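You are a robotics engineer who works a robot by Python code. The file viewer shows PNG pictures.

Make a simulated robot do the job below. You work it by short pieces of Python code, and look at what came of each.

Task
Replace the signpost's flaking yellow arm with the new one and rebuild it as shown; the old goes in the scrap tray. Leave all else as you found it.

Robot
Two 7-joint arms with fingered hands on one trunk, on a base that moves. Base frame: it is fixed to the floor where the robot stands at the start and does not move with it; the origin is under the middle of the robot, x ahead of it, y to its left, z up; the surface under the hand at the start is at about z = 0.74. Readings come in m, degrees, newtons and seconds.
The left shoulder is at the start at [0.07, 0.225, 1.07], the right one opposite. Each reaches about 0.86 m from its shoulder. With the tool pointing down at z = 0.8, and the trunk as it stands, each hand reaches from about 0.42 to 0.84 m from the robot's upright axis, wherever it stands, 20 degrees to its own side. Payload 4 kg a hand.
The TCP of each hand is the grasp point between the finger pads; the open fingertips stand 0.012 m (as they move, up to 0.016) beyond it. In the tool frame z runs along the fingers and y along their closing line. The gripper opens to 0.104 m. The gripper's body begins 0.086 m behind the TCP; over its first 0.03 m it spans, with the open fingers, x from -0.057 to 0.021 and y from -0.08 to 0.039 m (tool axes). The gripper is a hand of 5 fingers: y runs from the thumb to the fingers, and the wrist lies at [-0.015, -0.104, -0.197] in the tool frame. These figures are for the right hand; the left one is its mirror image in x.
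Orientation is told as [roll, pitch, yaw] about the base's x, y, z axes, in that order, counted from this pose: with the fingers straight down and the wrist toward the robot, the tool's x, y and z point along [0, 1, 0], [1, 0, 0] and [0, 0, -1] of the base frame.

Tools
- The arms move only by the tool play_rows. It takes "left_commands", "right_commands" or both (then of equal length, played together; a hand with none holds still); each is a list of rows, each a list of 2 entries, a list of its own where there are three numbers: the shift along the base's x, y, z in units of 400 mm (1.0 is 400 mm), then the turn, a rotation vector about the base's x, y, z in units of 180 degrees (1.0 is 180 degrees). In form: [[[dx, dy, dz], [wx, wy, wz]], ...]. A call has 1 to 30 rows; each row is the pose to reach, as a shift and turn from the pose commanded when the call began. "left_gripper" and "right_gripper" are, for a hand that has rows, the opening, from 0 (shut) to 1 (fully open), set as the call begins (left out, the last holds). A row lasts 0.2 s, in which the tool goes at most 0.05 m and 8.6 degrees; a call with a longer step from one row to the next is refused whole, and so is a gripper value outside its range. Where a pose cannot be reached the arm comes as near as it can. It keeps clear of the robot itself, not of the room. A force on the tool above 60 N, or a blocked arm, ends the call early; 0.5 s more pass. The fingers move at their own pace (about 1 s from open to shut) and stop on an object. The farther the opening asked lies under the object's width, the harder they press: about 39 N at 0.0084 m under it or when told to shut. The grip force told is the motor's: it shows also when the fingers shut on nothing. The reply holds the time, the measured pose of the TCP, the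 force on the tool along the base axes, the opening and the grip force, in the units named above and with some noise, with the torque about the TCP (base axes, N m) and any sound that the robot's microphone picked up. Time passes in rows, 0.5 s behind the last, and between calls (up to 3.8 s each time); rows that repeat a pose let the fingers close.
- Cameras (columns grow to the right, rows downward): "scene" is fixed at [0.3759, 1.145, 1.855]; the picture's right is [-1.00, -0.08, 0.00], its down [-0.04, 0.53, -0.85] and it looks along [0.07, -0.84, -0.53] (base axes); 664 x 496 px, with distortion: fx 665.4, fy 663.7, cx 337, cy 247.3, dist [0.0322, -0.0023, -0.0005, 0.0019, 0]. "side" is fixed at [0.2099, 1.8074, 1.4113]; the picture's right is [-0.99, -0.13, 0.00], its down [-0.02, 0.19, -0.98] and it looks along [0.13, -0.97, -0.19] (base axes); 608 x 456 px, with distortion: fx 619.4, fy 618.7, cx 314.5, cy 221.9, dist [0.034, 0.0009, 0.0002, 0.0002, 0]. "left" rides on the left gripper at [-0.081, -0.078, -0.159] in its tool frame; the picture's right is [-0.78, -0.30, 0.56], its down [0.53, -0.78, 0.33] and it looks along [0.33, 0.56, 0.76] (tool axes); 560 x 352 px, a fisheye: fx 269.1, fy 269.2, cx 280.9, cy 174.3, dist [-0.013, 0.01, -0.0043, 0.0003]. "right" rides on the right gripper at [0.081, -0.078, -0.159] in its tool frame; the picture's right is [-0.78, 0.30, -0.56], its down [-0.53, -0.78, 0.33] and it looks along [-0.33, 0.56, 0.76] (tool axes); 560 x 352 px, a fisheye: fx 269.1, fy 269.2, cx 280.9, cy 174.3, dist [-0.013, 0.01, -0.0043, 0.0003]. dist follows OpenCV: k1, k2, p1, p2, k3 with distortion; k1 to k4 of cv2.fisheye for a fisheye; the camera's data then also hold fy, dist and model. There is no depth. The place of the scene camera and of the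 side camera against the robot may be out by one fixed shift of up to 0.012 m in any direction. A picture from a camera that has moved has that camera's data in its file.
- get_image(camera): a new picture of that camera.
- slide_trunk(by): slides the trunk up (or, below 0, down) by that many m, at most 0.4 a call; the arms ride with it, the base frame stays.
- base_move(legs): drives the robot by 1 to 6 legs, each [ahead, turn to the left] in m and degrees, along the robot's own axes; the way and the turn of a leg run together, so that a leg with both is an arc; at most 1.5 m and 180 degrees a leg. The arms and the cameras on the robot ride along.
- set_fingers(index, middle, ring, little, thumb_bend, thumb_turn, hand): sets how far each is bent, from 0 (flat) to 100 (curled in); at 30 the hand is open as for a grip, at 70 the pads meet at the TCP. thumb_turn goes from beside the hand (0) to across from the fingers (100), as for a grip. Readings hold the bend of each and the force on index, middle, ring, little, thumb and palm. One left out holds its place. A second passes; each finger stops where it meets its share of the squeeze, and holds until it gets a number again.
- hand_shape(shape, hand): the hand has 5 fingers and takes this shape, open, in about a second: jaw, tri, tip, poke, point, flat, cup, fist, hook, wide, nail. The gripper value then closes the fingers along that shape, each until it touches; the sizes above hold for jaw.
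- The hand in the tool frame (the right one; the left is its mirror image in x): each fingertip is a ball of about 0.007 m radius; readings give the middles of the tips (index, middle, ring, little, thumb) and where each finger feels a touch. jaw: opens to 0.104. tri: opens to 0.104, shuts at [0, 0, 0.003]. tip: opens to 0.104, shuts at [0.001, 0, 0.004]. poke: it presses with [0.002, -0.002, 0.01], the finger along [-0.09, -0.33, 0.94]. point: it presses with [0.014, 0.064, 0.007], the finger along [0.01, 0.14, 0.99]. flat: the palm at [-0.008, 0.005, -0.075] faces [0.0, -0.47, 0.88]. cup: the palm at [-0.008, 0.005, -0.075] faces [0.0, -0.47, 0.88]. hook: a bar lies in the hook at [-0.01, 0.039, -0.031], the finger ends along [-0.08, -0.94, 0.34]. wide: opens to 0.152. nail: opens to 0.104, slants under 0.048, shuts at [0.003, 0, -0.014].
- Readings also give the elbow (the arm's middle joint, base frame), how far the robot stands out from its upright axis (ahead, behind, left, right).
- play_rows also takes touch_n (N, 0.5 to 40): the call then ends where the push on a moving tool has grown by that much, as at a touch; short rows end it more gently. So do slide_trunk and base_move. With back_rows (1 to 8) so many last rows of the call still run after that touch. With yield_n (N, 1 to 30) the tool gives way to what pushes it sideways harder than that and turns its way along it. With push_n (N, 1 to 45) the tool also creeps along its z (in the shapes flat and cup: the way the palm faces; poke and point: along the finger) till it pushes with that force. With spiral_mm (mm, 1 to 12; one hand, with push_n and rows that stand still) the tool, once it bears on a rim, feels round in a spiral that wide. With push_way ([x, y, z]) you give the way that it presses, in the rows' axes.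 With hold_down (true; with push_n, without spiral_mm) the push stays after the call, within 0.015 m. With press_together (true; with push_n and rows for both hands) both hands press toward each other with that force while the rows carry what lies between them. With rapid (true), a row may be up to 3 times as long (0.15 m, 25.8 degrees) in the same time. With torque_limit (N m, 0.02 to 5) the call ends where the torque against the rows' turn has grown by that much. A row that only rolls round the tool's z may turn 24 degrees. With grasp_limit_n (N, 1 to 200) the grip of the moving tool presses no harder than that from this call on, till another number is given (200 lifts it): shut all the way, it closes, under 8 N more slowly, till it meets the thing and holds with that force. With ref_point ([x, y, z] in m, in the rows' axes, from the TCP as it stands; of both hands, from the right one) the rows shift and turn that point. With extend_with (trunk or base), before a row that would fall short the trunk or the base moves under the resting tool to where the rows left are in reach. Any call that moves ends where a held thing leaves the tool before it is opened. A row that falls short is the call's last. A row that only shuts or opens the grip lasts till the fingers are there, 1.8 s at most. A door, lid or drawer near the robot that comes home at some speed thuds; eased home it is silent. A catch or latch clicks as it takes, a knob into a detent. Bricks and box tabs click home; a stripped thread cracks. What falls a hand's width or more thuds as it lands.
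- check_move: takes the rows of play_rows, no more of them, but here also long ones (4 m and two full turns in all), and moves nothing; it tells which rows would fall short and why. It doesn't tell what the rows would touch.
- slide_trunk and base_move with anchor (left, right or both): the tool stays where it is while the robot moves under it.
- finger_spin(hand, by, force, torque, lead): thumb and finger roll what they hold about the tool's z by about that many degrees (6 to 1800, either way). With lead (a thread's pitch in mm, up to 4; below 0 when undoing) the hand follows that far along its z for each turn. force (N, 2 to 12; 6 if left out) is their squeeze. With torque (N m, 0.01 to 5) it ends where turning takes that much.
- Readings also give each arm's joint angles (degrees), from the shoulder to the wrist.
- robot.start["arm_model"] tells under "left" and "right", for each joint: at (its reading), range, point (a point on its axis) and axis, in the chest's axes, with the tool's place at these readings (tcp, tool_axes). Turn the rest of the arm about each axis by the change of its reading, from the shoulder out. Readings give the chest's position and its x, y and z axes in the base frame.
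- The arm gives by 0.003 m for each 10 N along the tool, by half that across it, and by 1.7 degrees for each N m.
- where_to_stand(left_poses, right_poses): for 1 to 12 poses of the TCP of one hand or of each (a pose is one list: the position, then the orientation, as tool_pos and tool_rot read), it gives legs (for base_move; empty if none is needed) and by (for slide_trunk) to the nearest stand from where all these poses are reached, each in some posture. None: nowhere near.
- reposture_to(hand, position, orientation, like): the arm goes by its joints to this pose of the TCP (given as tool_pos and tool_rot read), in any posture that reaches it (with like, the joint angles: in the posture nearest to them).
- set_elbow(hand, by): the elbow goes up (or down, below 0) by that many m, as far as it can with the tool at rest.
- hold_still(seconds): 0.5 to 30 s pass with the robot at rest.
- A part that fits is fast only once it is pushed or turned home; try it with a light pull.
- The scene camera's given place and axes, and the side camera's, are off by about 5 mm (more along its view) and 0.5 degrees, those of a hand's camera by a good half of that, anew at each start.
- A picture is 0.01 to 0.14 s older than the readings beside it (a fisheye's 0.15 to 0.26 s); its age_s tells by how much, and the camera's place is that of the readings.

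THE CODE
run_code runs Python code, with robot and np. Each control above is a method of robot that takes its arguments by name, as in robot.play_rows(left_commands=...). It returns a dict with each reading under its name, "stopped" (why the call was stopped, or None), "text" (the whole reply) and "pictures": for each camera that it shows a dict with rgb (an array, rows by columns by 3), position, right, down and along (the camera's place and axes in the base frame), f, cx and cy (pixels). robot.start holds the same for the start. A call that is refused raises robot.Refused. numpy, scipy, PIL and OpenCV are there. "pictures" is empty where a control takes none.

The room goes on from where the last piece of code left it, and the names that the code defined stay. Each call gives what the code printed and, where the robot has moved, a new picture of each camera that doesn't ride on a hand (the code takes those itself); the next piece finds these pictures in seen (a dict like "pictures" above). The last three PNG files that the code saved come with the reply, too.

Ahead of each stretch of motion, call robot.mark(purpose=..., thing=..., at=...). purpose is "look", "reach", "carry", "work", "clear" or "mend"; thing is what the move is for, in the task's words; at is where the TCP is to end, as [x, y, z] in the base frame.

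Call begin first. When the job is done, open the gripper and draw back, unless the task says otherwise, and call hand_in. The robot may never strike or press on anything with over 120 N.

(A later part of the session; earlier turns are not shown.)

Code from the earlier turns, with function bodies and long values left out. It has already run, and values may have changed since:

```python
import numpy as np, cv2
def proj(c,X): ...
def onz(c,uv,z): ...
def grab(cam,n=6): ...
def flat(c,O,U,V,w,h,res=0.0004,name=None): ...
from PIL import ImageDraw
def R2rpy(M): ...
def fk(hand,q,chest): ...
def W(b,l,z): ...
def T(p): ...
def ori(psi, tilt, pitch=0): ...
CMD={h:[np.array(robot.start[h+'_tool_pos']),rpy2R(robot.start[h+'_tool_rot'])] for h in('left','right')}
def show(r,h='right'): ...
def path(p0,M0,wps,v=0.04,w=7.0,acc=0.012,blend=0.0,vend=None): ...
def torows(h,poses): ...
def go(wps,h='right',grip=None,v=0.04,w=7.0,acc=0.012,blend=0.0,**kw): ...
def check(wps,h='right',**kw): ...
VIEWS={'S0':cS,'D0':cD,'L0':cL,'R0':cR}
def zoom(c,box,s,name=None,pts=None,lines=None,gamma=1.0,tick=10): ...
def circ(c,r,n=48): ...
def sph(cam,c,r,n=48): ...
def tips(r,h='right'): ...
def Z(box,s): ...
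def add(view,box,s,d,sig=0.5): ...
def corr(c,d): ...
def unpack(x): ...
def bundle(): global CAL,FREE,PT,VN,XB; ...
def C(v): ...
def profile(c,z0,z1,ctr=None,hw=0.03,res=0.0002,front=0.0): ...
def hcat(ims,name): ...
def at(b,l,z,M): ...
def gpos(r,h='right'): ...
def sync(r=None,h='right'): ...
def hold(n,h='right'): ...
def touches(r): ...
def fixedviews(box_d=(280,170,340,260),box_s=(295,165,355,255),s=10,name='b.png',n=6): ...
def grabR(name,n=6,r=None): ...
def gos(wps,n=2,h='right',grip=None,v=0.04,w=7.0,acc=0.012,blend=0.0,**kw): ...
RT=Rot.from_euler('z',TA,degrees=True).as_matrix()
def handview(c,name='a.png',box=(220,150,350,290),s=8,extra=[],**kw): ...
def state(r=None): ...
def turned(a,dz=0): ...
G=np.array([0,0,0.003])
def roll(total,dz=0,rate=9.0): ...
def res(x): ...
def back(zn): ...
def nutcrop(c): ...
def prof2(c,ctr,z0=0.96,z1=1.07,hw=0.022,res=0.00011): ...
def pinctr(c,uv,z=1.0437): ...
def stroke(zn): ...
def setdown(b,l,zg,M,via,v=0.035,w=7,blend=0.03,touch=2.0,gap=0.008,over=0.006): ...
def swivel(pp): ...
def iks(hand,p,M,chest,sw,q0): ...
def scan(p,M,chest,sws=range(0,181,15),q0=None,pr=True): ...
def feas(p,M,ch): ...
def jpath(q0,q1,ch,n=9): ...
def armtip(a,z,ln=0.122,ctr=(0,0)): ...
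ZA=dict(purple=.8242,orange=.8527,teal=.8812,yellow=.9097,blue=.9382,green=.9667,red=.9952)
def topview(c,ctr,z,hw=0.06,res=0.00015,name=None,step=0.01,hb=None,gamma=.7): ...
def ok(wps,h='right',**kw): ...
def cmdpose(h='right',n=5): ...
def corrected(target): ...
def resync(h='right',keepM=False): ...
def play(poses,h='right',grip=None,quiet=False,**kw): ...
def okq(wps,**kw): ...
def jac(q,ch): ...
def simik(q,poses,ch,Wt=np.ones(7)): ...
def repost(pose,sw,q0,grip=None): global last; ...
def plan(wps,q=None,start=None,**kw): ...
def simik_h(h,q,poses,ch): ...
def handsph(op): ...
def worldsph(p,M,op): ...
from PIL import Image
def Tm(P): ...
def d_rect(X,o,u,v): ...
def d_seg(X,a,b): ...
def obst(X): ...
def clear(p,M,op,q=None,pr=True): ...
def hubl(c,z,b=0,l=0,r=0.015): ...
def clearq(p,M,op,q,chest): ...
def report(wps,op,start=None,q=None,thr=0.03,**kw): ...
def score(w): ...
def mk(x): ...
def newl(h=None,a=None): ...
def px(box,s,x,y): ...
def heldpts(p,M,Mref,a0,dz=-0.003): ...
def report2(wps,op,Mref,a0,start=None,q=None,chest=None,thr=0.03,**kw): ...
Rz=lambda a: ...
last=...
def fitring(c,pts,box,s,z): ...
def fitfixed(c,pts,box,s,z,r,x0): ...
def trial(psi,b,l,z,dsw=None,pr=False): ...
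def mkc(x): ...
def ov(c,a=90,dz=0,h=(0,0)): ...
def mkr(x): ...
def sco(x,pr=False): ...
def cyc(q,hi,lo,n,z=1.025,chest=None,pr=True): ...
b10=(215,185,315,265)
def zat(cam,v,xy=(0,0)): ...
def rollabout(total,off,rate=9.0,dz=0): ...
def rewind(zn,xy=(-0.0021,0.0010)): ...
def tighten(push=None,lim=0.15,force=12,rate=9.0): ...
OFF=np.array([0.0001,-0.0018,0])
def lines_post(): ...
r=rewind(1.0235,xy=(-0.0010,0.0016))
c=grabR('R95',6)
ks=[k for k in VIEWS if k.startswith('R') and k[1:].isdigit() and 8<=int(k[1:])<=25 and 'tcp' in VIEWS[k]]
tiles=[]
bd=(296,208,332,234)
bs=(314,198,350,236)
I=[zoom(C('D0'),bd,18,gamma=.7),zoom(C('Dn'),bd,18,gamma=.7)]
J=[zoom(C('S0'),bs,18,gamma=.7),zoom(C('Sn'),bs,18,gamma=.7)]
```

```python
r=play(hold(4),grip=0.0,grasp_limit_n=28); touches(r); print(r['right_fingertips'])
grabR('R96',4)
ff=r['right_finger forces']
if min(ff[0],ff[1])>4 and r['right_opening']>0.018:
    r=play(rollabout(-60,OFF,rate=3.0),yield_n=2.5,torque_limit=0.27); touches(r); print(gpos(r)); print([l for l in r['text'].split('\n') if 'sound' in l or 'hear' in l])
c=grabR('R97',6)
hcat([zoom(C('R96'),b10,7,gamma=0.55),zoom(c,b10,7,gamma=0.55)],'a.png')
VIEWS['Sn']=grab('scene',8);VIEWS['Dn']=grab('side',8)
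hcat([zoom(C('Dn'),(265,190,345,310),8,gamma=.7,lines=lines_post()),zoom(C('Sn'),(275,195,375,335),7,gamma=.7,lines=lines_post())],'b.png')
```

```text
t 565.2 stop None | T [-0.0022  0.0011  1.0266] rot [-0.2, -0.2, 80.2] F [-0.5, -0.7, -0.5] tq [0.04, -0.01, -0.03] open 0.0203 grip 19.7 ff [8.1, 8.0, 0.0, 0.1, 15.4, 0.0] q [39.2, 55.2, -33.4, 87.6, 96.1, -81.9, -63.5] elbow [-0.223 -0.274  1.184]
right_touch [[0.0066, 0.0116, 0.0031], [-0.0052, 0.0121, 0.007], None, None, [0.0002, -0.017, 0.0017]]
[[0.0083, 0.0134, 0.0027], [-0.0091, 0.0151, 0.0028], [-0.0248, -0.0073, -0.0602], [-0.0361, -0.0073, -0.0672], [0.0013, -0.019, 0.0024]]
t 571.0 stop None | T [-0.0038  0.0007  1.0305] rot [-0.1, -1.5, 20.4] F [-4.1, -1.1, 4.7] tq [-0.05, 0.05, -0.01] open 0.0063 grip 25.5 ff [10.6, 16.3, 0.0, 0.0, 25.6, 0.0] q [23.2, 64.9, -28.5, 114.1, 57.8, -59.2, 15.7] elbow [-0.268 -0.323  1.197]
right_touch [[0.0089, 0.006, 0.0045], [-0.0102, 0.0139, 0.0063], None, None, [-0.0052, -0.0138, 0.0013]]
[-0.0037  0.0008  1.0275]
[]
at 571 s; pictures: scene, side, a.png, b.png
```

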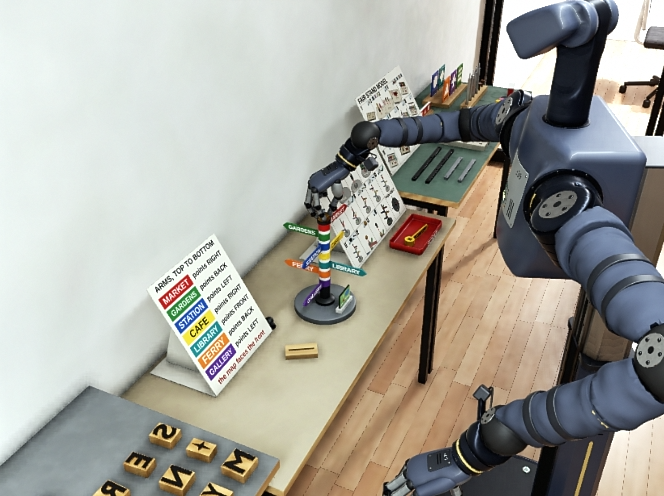

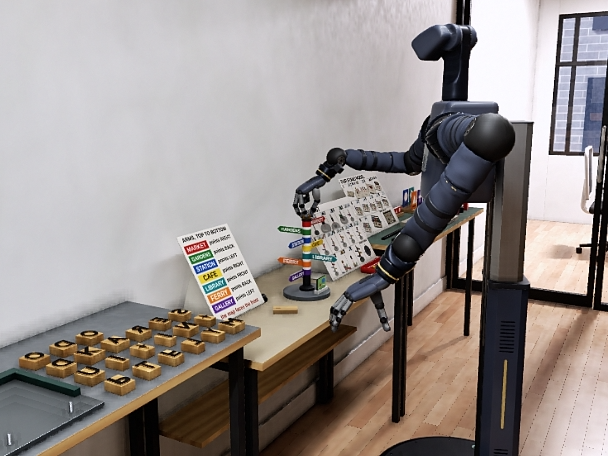

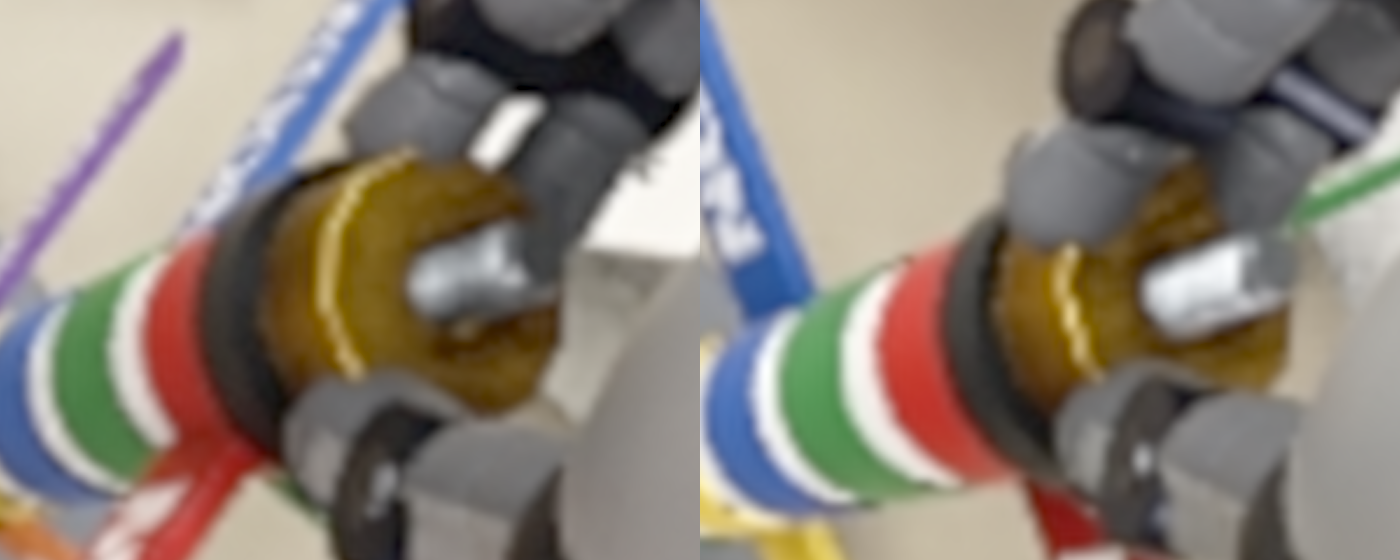

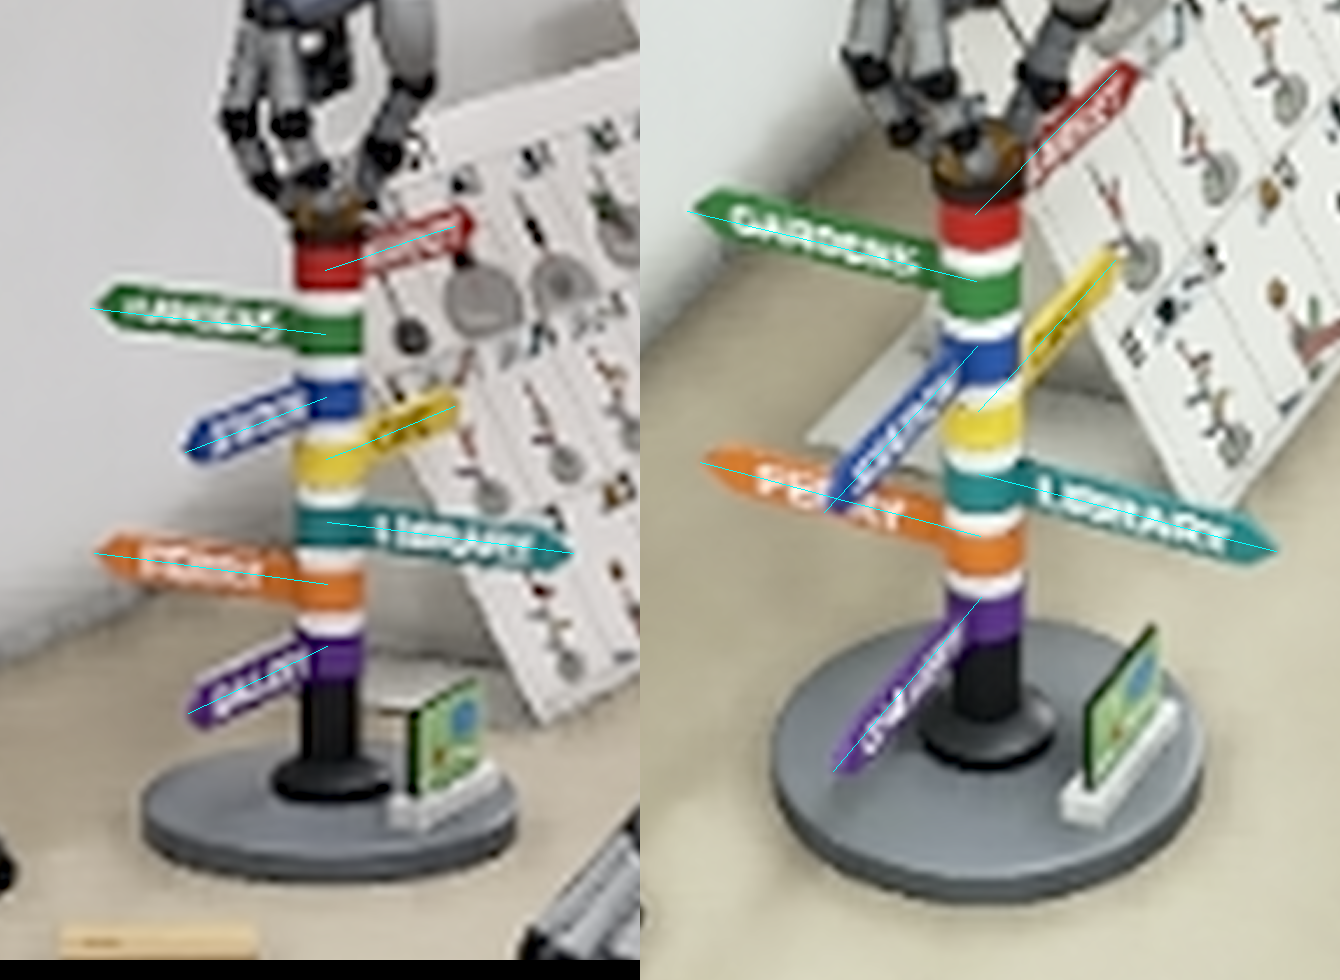

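```python
robot.mark(purpose='work',thing='brass nut',at=at(0,0,1.0215,ori(45,0))[0].tolist())
PH=85
r=rewind(1.0218,xy=(-0.0012,0.0012)); show(r); print(gpos(r))
c=grabR('R98',6)
zoom(c,b10,10,'a.png',gamma=0.55,lines=[circ(W(0,0,1.028),.0145),circ(W(0,0,1.028),.0045),circ(W(0,0,1.0437),.004)])
fixedviews(box_d=(285,190,330,235),box_s=(300,188,345,233),s=15,n=8)
```

```text
t 574.7 stop None | T [-0.0026  0.0001  1.0251] rot [0.0, 0.0, 64.2] F [-0.6, 0.9, -0.6] tq [-0.02, 0.03, 0.01] open 0.0431 grip 0.1 ff [0.1, 0.0, 0.0, 0.0, 0.1, 0.0] q [34.0, 59.4, -32.0, 95.1, 91.5, -71.0, -46.5] elbow [-0.239 -0.294  1.189]
[-0.0026  0.0001  1.0221]
at 575 s; pictures: scene, side, a.png, b.png
```

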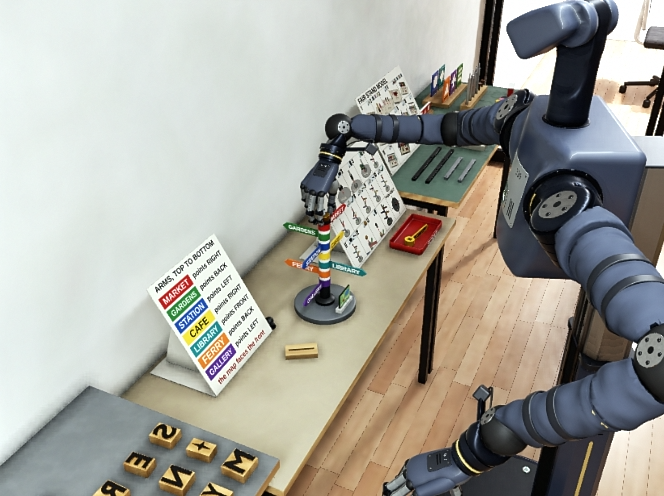

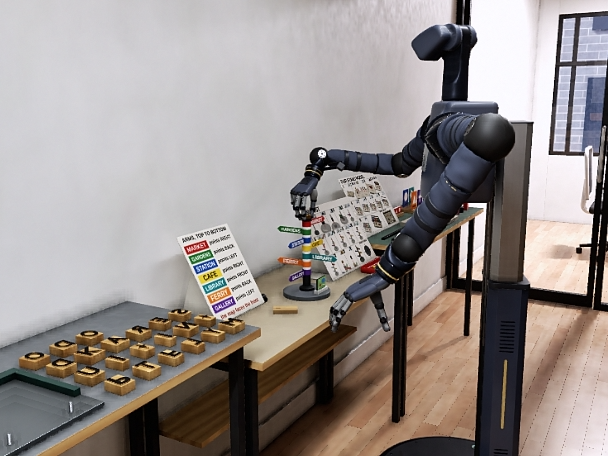

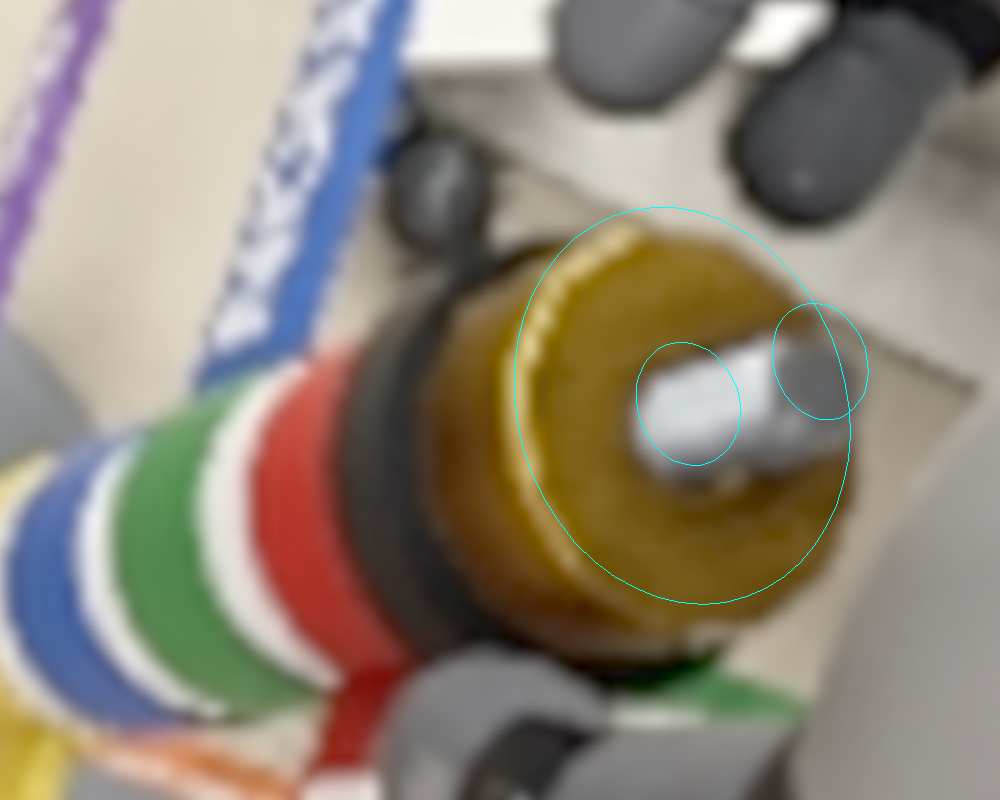

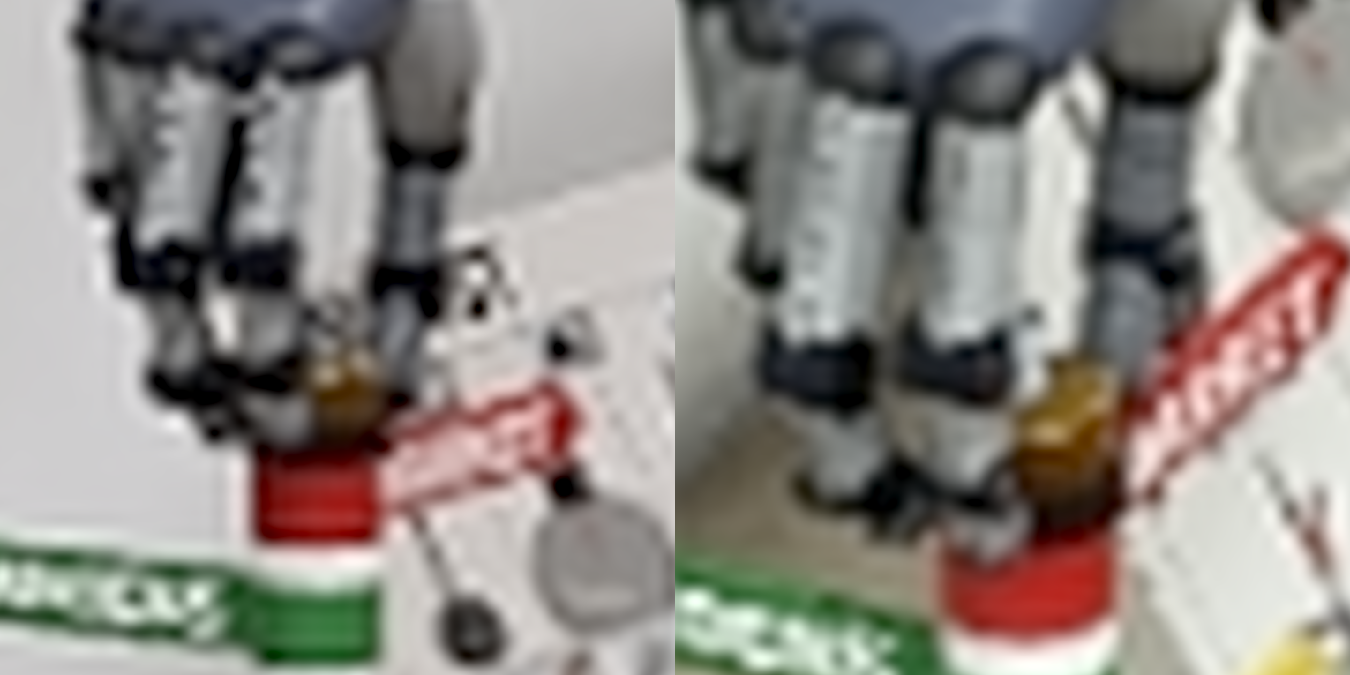

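```python
nb=onz(c,px(b10,10,690,428),1.028); p,M=c['tcp']; nt=M.T@(nb-p); print('nut in tool',nt.round(4))
p0,M0=CMD['right']; d=M@np.array([nt[0]-0.0005,nt[1]+0.0015,0]); print(d)
r=play([(p0+d*0.6,M0)]+[(p0+d,M0)]*6,grip=0.0,grasp_limit_n=25); touches(r); print(r['right_fingertips'])
grabR('R99',4); OFF=np.array([0.0005,-0.0015,0]); pics=[zoom(C('R99'),b10,4,gamma=0.55)]
for i in range(3):
    ff=r['right_finger forces']
    if not(min(ff[0],ff[1])>3 and r['right_opening']>0.016): break
    r=play(rollabout(-12,OFF,rate=3.0),torque_limit=0.25); touches(r); print(r['right_fingertips'])
    pics.append(zoom(grabR('R100_%d'%i,4),b10,4,gamma=0.55))
    if r['stopped'] or abs(r['right_wrist_torque'][2])>0.2 or np.linalg.norm(r['right_force'][:2])>4: break
hcat(pics,'a.png')
```

```text
nut in tool [-0.0028 -0.0014 -0.0029]
[ 0.0031 -0.0014  0.    ]
t 576.6 stop None | T [0.002  0.0008 1.0254] rot [0.0, 0.0, 64.1] F [0.8, 1.9, 2.0] tq [-0.04, -0.01, -0.01] open 0.0228 grip 8.5 ff [3.1, 4.1, 0.0, 0.0, 5.4, 0.0] q [34.7, 58.9, -32.1, 94.0, 91.5, -71.5, -46.9] elbow [-0.236 -0.289  1.189]
right_touch [[0.0069, 0.0106, 0.0052], [-0.0049, 0.0121, 0.0105], None, None, [0.0002, -0.0192, 0.0052]]
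[[0.0092, 0.0154, 0.004], [-0.0098, 0.0147, 0.0034], [-0.0247, -0.007, -0.059], [-0.0362, -0.0076, -0.065], [-0.0006, -0.0241, 0.0029]]
t 578.3 stop None | T [0.0012 0.0006 1.0282] rot [0.0, -0.1, 51.9] F [-1.4, -0.7, 6.6] tq [0.05, -0.16, 0.04] open 0.0145 grip 22.3 ff [12.1, 25.6, 0.0, 0.0, 17.8, 0.0] q [31.5, 61.5, -31.2, 99.4, 85.7, -65.0, -32.0] elbow [-0.245 -0.307  1.194]
right_touch [[0.0076, 0.0101, 0.0051], [-0.0062, 0.0087, 0.0114], None, None, [-0.001, -0.017, 0.0017]]
[[0.0087, 0.01, 0.003], [-0.0091, 0.0109, 0.0043], [-0.0248, -0.0039, -0.0624], [-0.0367, -0.0055, -0.0694], [-0.002, -0.0186, 0.0023]]
at 578 s; pictures: scene, side, a.png
```

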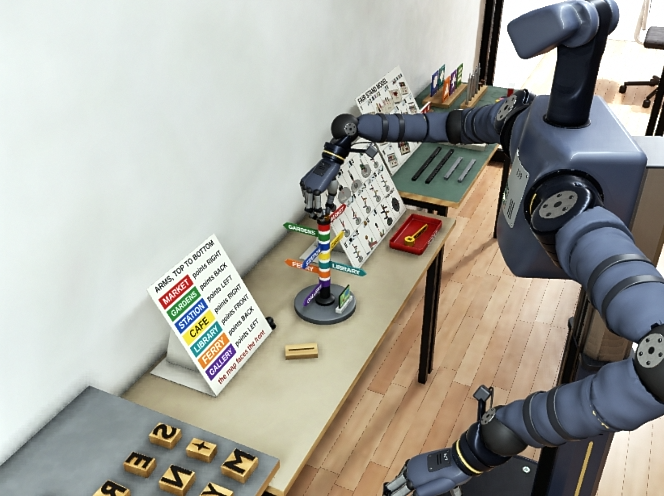

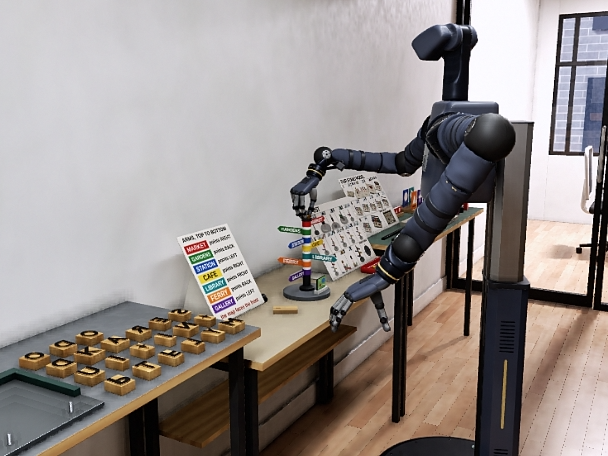

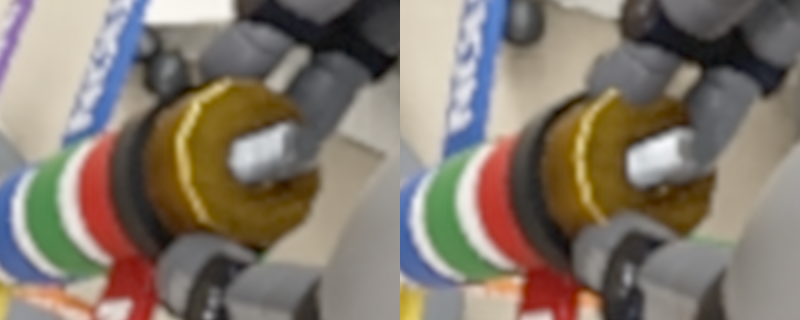

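```python
def nuttop(nm,z=1.028):
    cc=C(nm); im=flat(cc,W(-0.001+0.022,0.022,z),RT@np.array([0,-1,0]),RT@np.array([-1,0,0]),0.044,0.044,0.0001); im=((im/255.)**0.55*255).astype('uint8'); I=Image.fromarray(im); ImageDraw.Draw(I).text((3,3),nm,fill=(255,0,0)); return np.array(I)
t=[nuttop(k) for k in ('R95','R96','R97','R98','R99','R100_0')]
Image.fromarray(np.concatenate([np.concatenate(t[:3],1),np.concatenate(t[3:],1)],0)).save('a.png')
fixedviews(box_d=(285,190,330,235),box_s=(300,188,345,233),s=15,n=8)
```

```text
at 578 s; pictures: a.png, b.png
```

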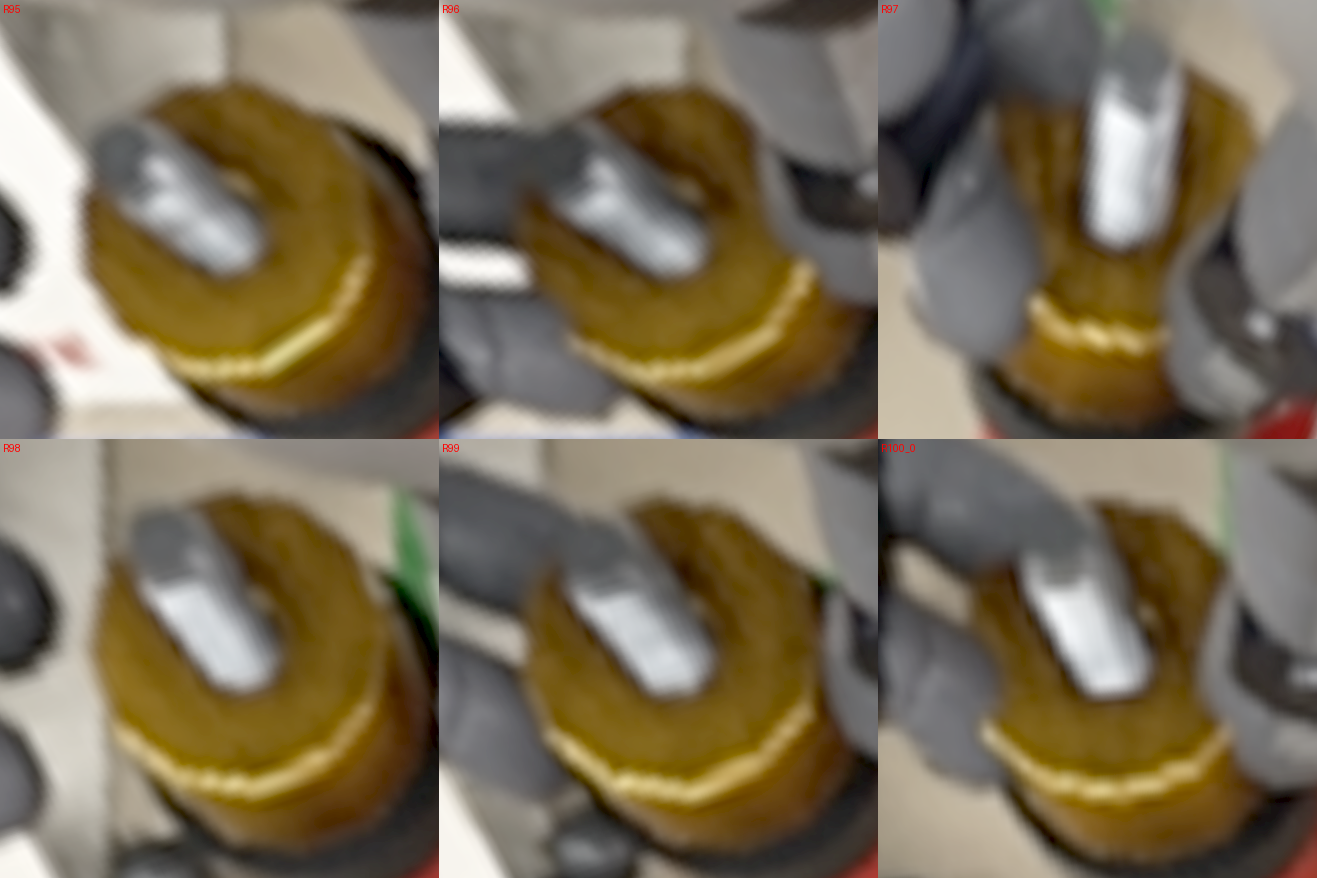

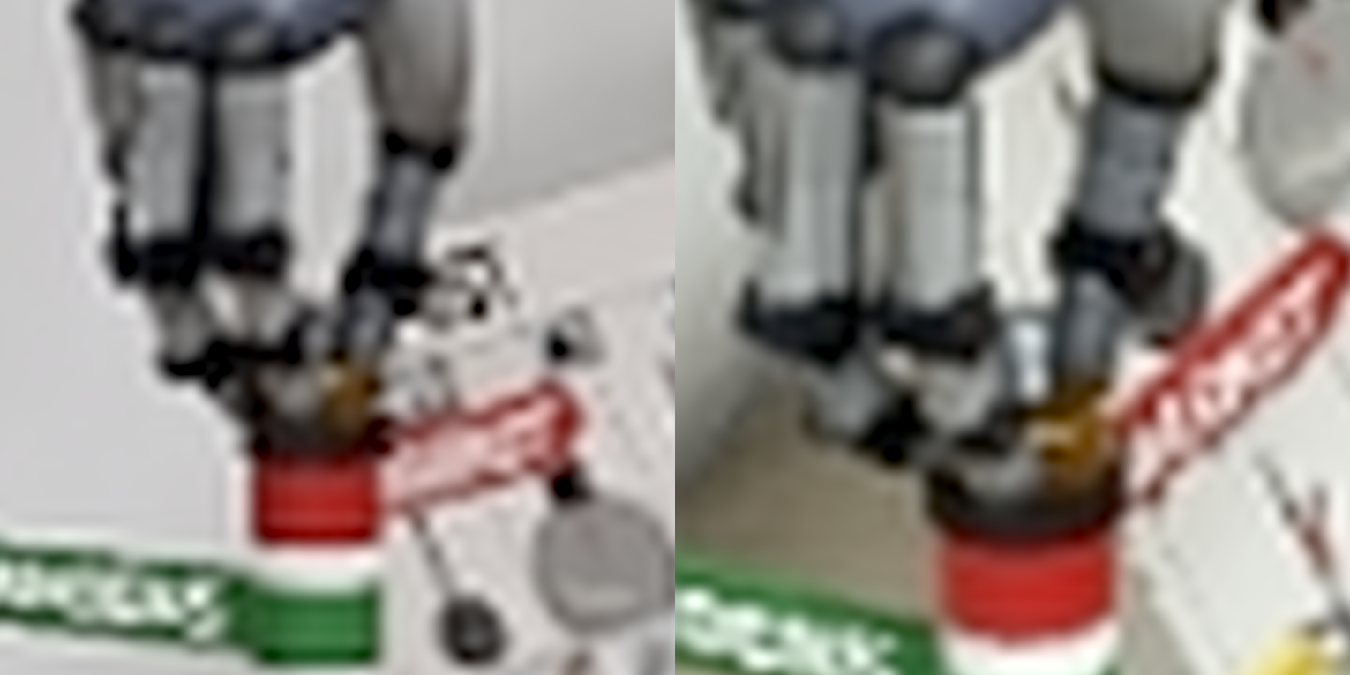

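```python
t=[nuttop('R100_0')]
for i in range(1,3):
    r=play(rollabout(-12,OFF,rate=3.0),torque_limit=0.25); touches(r); print(r['right_fingertips'])
    grabR('R100_%d'%i,4); t.append(nuttop('R100_%d'%i))
    if r['stopped'] or abs(r['right_wrist_torque'][2])>0.2 or np.linalg.norm(r['right_force'][:2])>4: break
Image.fromarray(np.concatenate(t,1)).save('a.png')
VIEWS['Sn']=grab('scene',8);VIEWS['Dn']=grab('side',8)
hcat([zoom(C('Dn'),(265,190,345,310),8,gamma=.7,lines=lines_post()),zoom(C('Sn'),(275,195,375,335),7,gamma=.7,lines=lines_post())],'b.png')
```

```text
t 579.8 stop None | T [0.0011 0.0002 1.0278] rot [0.2, -0.1, 39.9] F [-0.6, 0.4, 5.6] tq [0.18, -0.05, 0.0] open 0.0087 grip 24.6 ff [26.8, 23.2, 0.1, 0.1, 24.0, 0.0] q [28.7, 63.6, -30.8, 104.6, 77.2, -60.3, -15.1] elbow [-0.258 -0.313  1.2  ]
right_touch [[0.0089, 0.0089, 0.008], [-0.0109, 0.0065, 0.0097], None, None, [-0.0058, -0.0161, 0.0027]]
[[0.01, 0.0082, 0.0028], [-0.0141, 0.0058, 0.0025], [-0.0253, -0.0034, -0.0649], [-0.0355, -0.0048, -0.0695], [-0.0055, -0.0174, 0.0022]]
t 581.3 stop None | T [ 0.0055 -0.0014  1.0276] rot [-0.2, -0.6, 28.0] F [1.7, -4.4, 5.8] tq [0.04, -0.18, -0.04] open 0.0066 grip 24.7 ff [28.1, 50.5, 0.0, 0.0, 24.6, 0.2] q [26.5, 64.5, -30.3, 109.1, 66.2, -58.6, 2.7] elbow [-0.261 -0.318  1.198]
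right_touch [[0.0115, 0.0078, 0.0051], [-0.0072, 0.0071, 0.0108], None, None, [-0.0056, -0.0143, 0.0026]]
[[0.0127, 0.0085, 0.0032], [-0.0098, 0.0084, 0.0045], [-0.0253, -0.0034, -0.0649], [-0.0355, -0.0048, -0.0695], [-0.0071, -0.0156, 0.0019]]
at 581 s; pictures: scene, side, a.png, b.png
```

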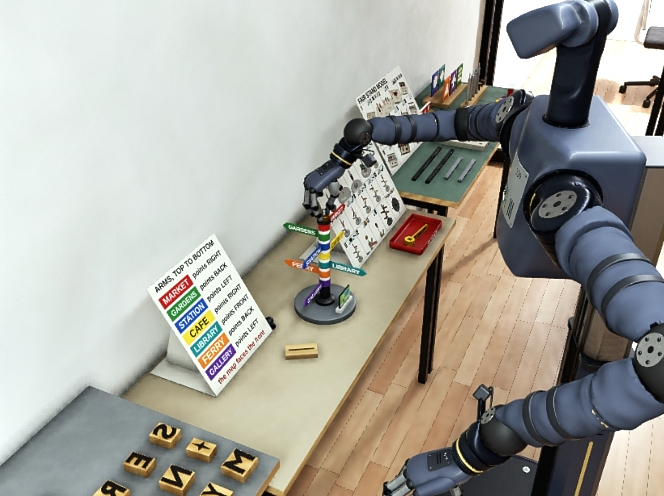

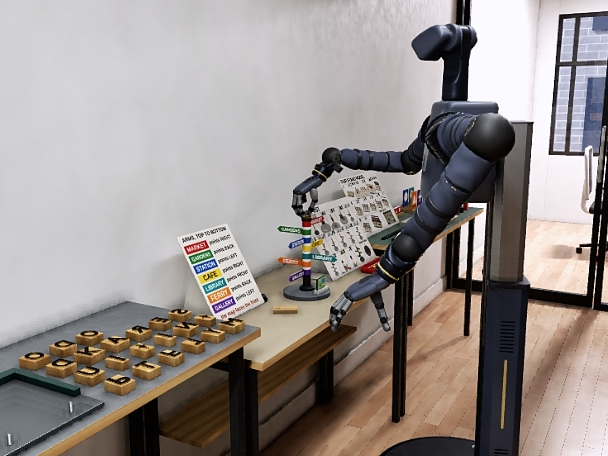

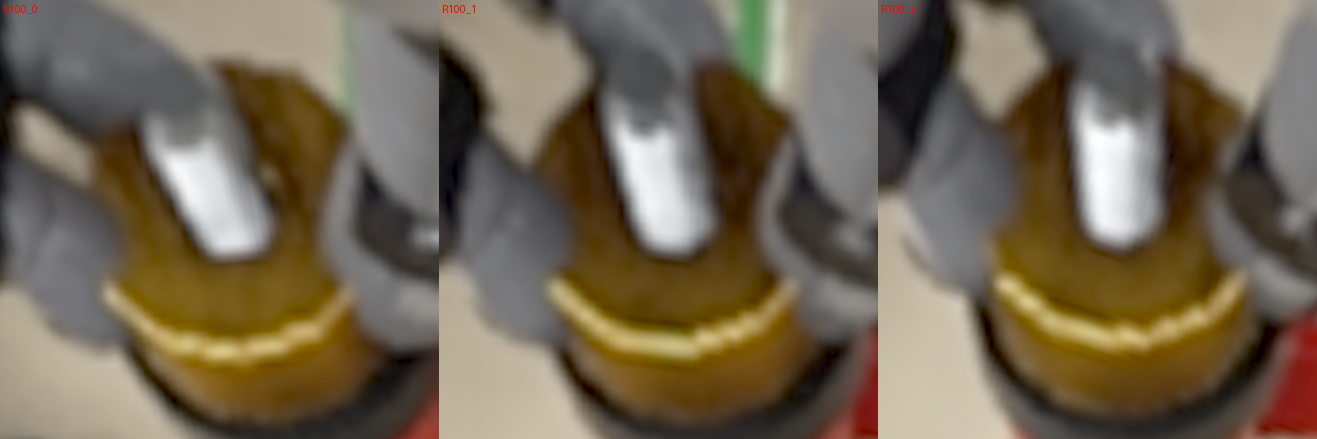

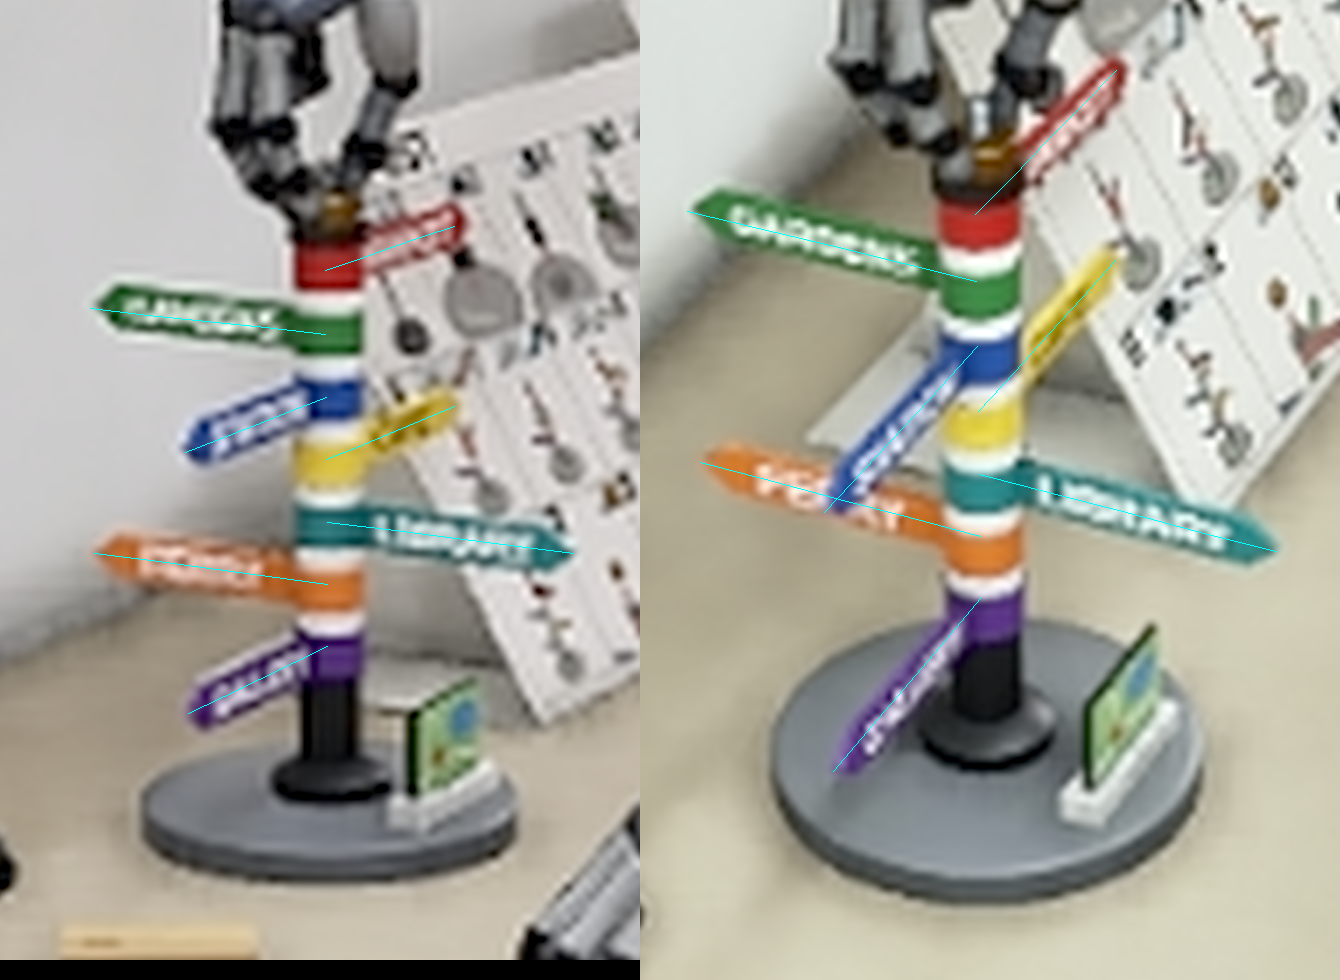

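```python
robot.mark(purpose='work',thing='brass nut',at=at(0,0,1.0245,ori(0,0))[0].tolist())
PH,PL=110,10; OFF=np.array([0.0001,-0.0018,0])
r=rewind(1.0245,xy=(-0.0008,0.0014)); show(r); print(gpos(r))
c=grabR('R101',8)
VIEWS['Sn']=grab('scene',8);VIEWS['Dn']=grab('side',8)
hcat([zoom(c,b10,8,gamma=0.55,lines=[circ(W(0,0,1.028),.0145),circ(W(0,0,1.028),.0045),circ(W(0,0,1.0437),.004)]),Image.fromarray(nuttop('R101'))],'a.png')
hcat([zoom(C('Dn'),(265,190,345,310),8,gamma=.7,lines=lines_post()),zoom(C('Sn'),(275,195,375,335),7,gamma=.7,lines=lines_post())],'b.png')
```

```text
t 585.8 stop None | T [-0.0001  0.0016  1.028 ] rot [0.3, -0.2, 88.9] F [0.2, 0.7, -0.1] tq [0.02, 0.01, 0.04] open 0.0414 grip 0.2 ff [0.1, 0.1, 0.0, 0.1, 0.1, 0.0] q [42.8, 52.7, -35.5, 83.1, 97.4, -88.2, -71.6] elbow [-0.213 -0.258  1.185]
[-0.0002  0.0016  1.025 ]
at 586 s; pictures: scene, side, a.png, b.png
```

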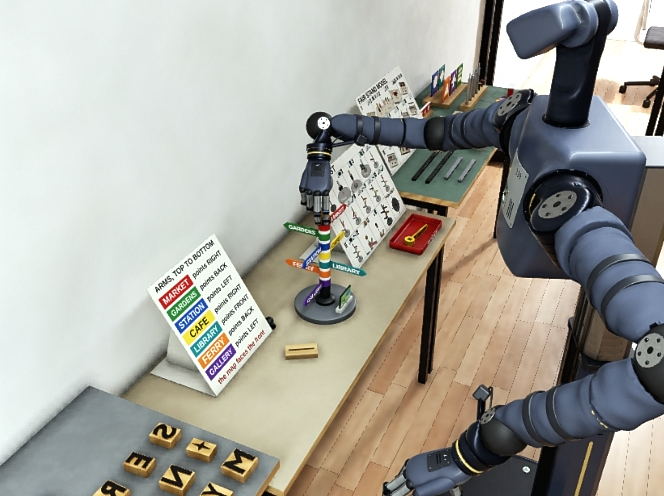

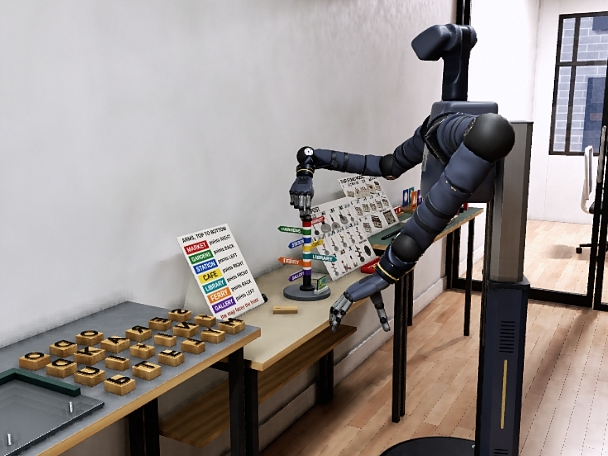

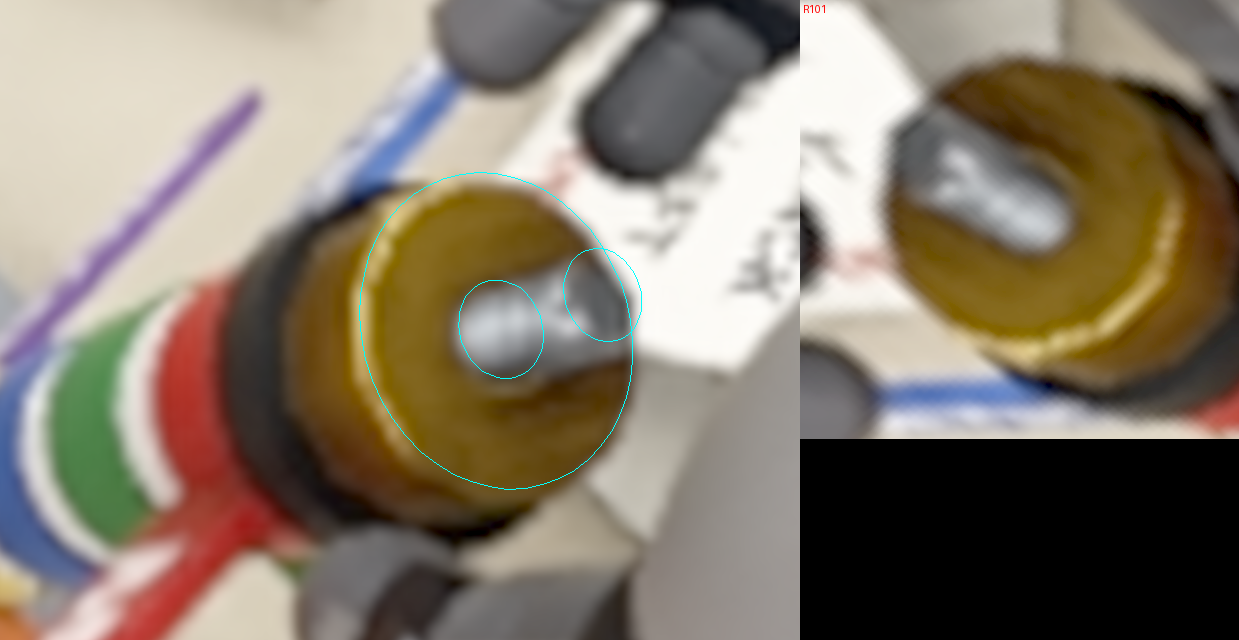

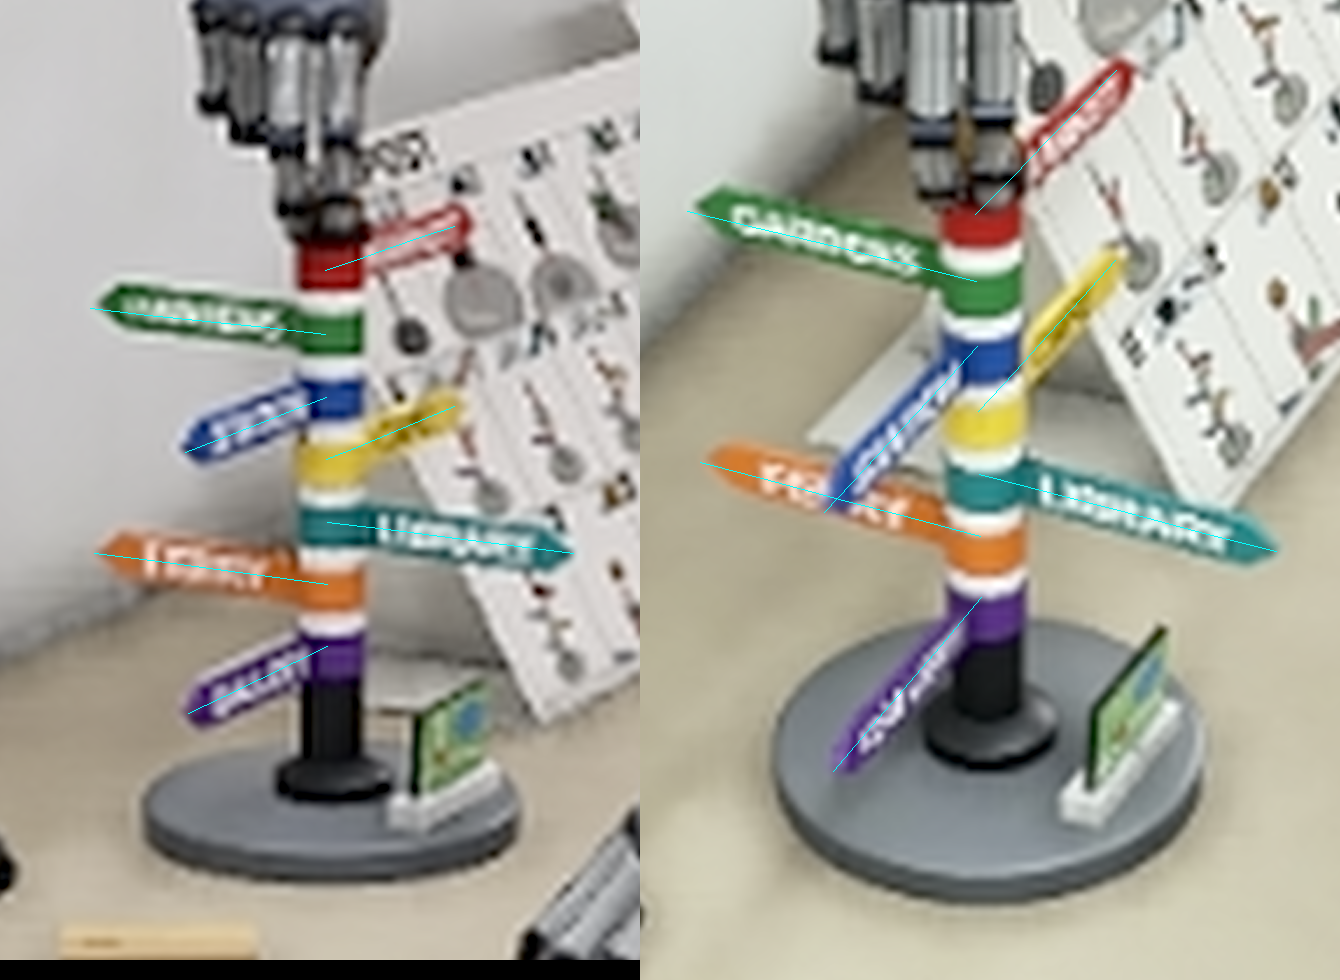

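```python
r=play(hold(5),grip=0.0,grasp_limit_n=9); touches(r); print(r['right_fingertips'])
grabR('R102',4)
r=play(rollabout(-100,OFF,rate=6.0,dz=-0.0004),yield_n=1.5,torque_limit=0.11); touches(r); print(gpos(r),r['right_fingertips'])
c=grabR('R103',6)
hcat([zoom(c,b10,5,gamma=0.55),Image.fromarray(nuttop('R102')),Image.fromarray(nuttop('R103'))],'a.png')
VIEWS['Sn']=grab('scene',8);VIEWS['Dn']=grab('side',8)
hcat([zoom(C('Dn'),(265,190,345,310),8,gamma=.7,lines=lines_post()),zoom(C('Sn'),(275,195,375,335),7,gamma=.7,lines=lines_post())],'b.png')
```

```text
t 588.0 stop None | T [-0.0013  0.0016  1.0277] rot [0.2, -0.1, 88.9] F [1.0, 1.6, 0.0] tq [0.05, 0.0, -0.01] open 0.0208 grip 6.1 ff [3.2, 4.1, 0.0, 0.1, 4.8, 0.1] q [42.7, 52.7, -35.5, 83.2, 97.4, -88.0, -71.4] elbow [-0.213 -0.258  1.185]
right_touch [[0.0076, 0.0089, 0.0036], [-0.0047, 0.0131, 0.0113], None, None, [-0.0003, -0.0193, 0.003]]
[[0.009, 0.0128, 0.0035], [-0.0088, 0.0138, 0.0048], [-0.024, -0.0074, -0.0626], [-0.0359, -0.0073, -0.0682], [0.0003, -0.023, 0.0032]]
t 589.6 stop stopped in row 5 (right hand): the torque grew by the amount asked; the commanded pose is now the measured one | T [0.     0.0017 1.0273] rot [0.4, -0.1, 72.2] F [1.2, 0.8, -0.1] tq [-0.01, -0.02, 0.15] open 0.0194 grip 9.4 ff [4.8, 4.5, 0.0, 0.0, 8.0, 0.1] q [37.2, 56.8, -32.7, 90.7, 94.2, -77.3, -55.2] elbow [-0.227 -0.279  1.185]
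right_touch [[0.0071, 0.0088, 0.0033], [-0.0049, 0.0111, 0.0106], None, None, [-0.0027, -0.0196, 0.0031]]
[-0.      0.0017  1.0243] [[0.009, 0.0128, 0.0035], [-0.0088, 0.0138, 0.0048], [-0.024, -0.0046, -0.0651], [-0.0369, -0.0051, -0.0717], [-0.0021, -0.022, 0.0028]]
at 590 s; pictures: scene, side, a.png, b.png
```

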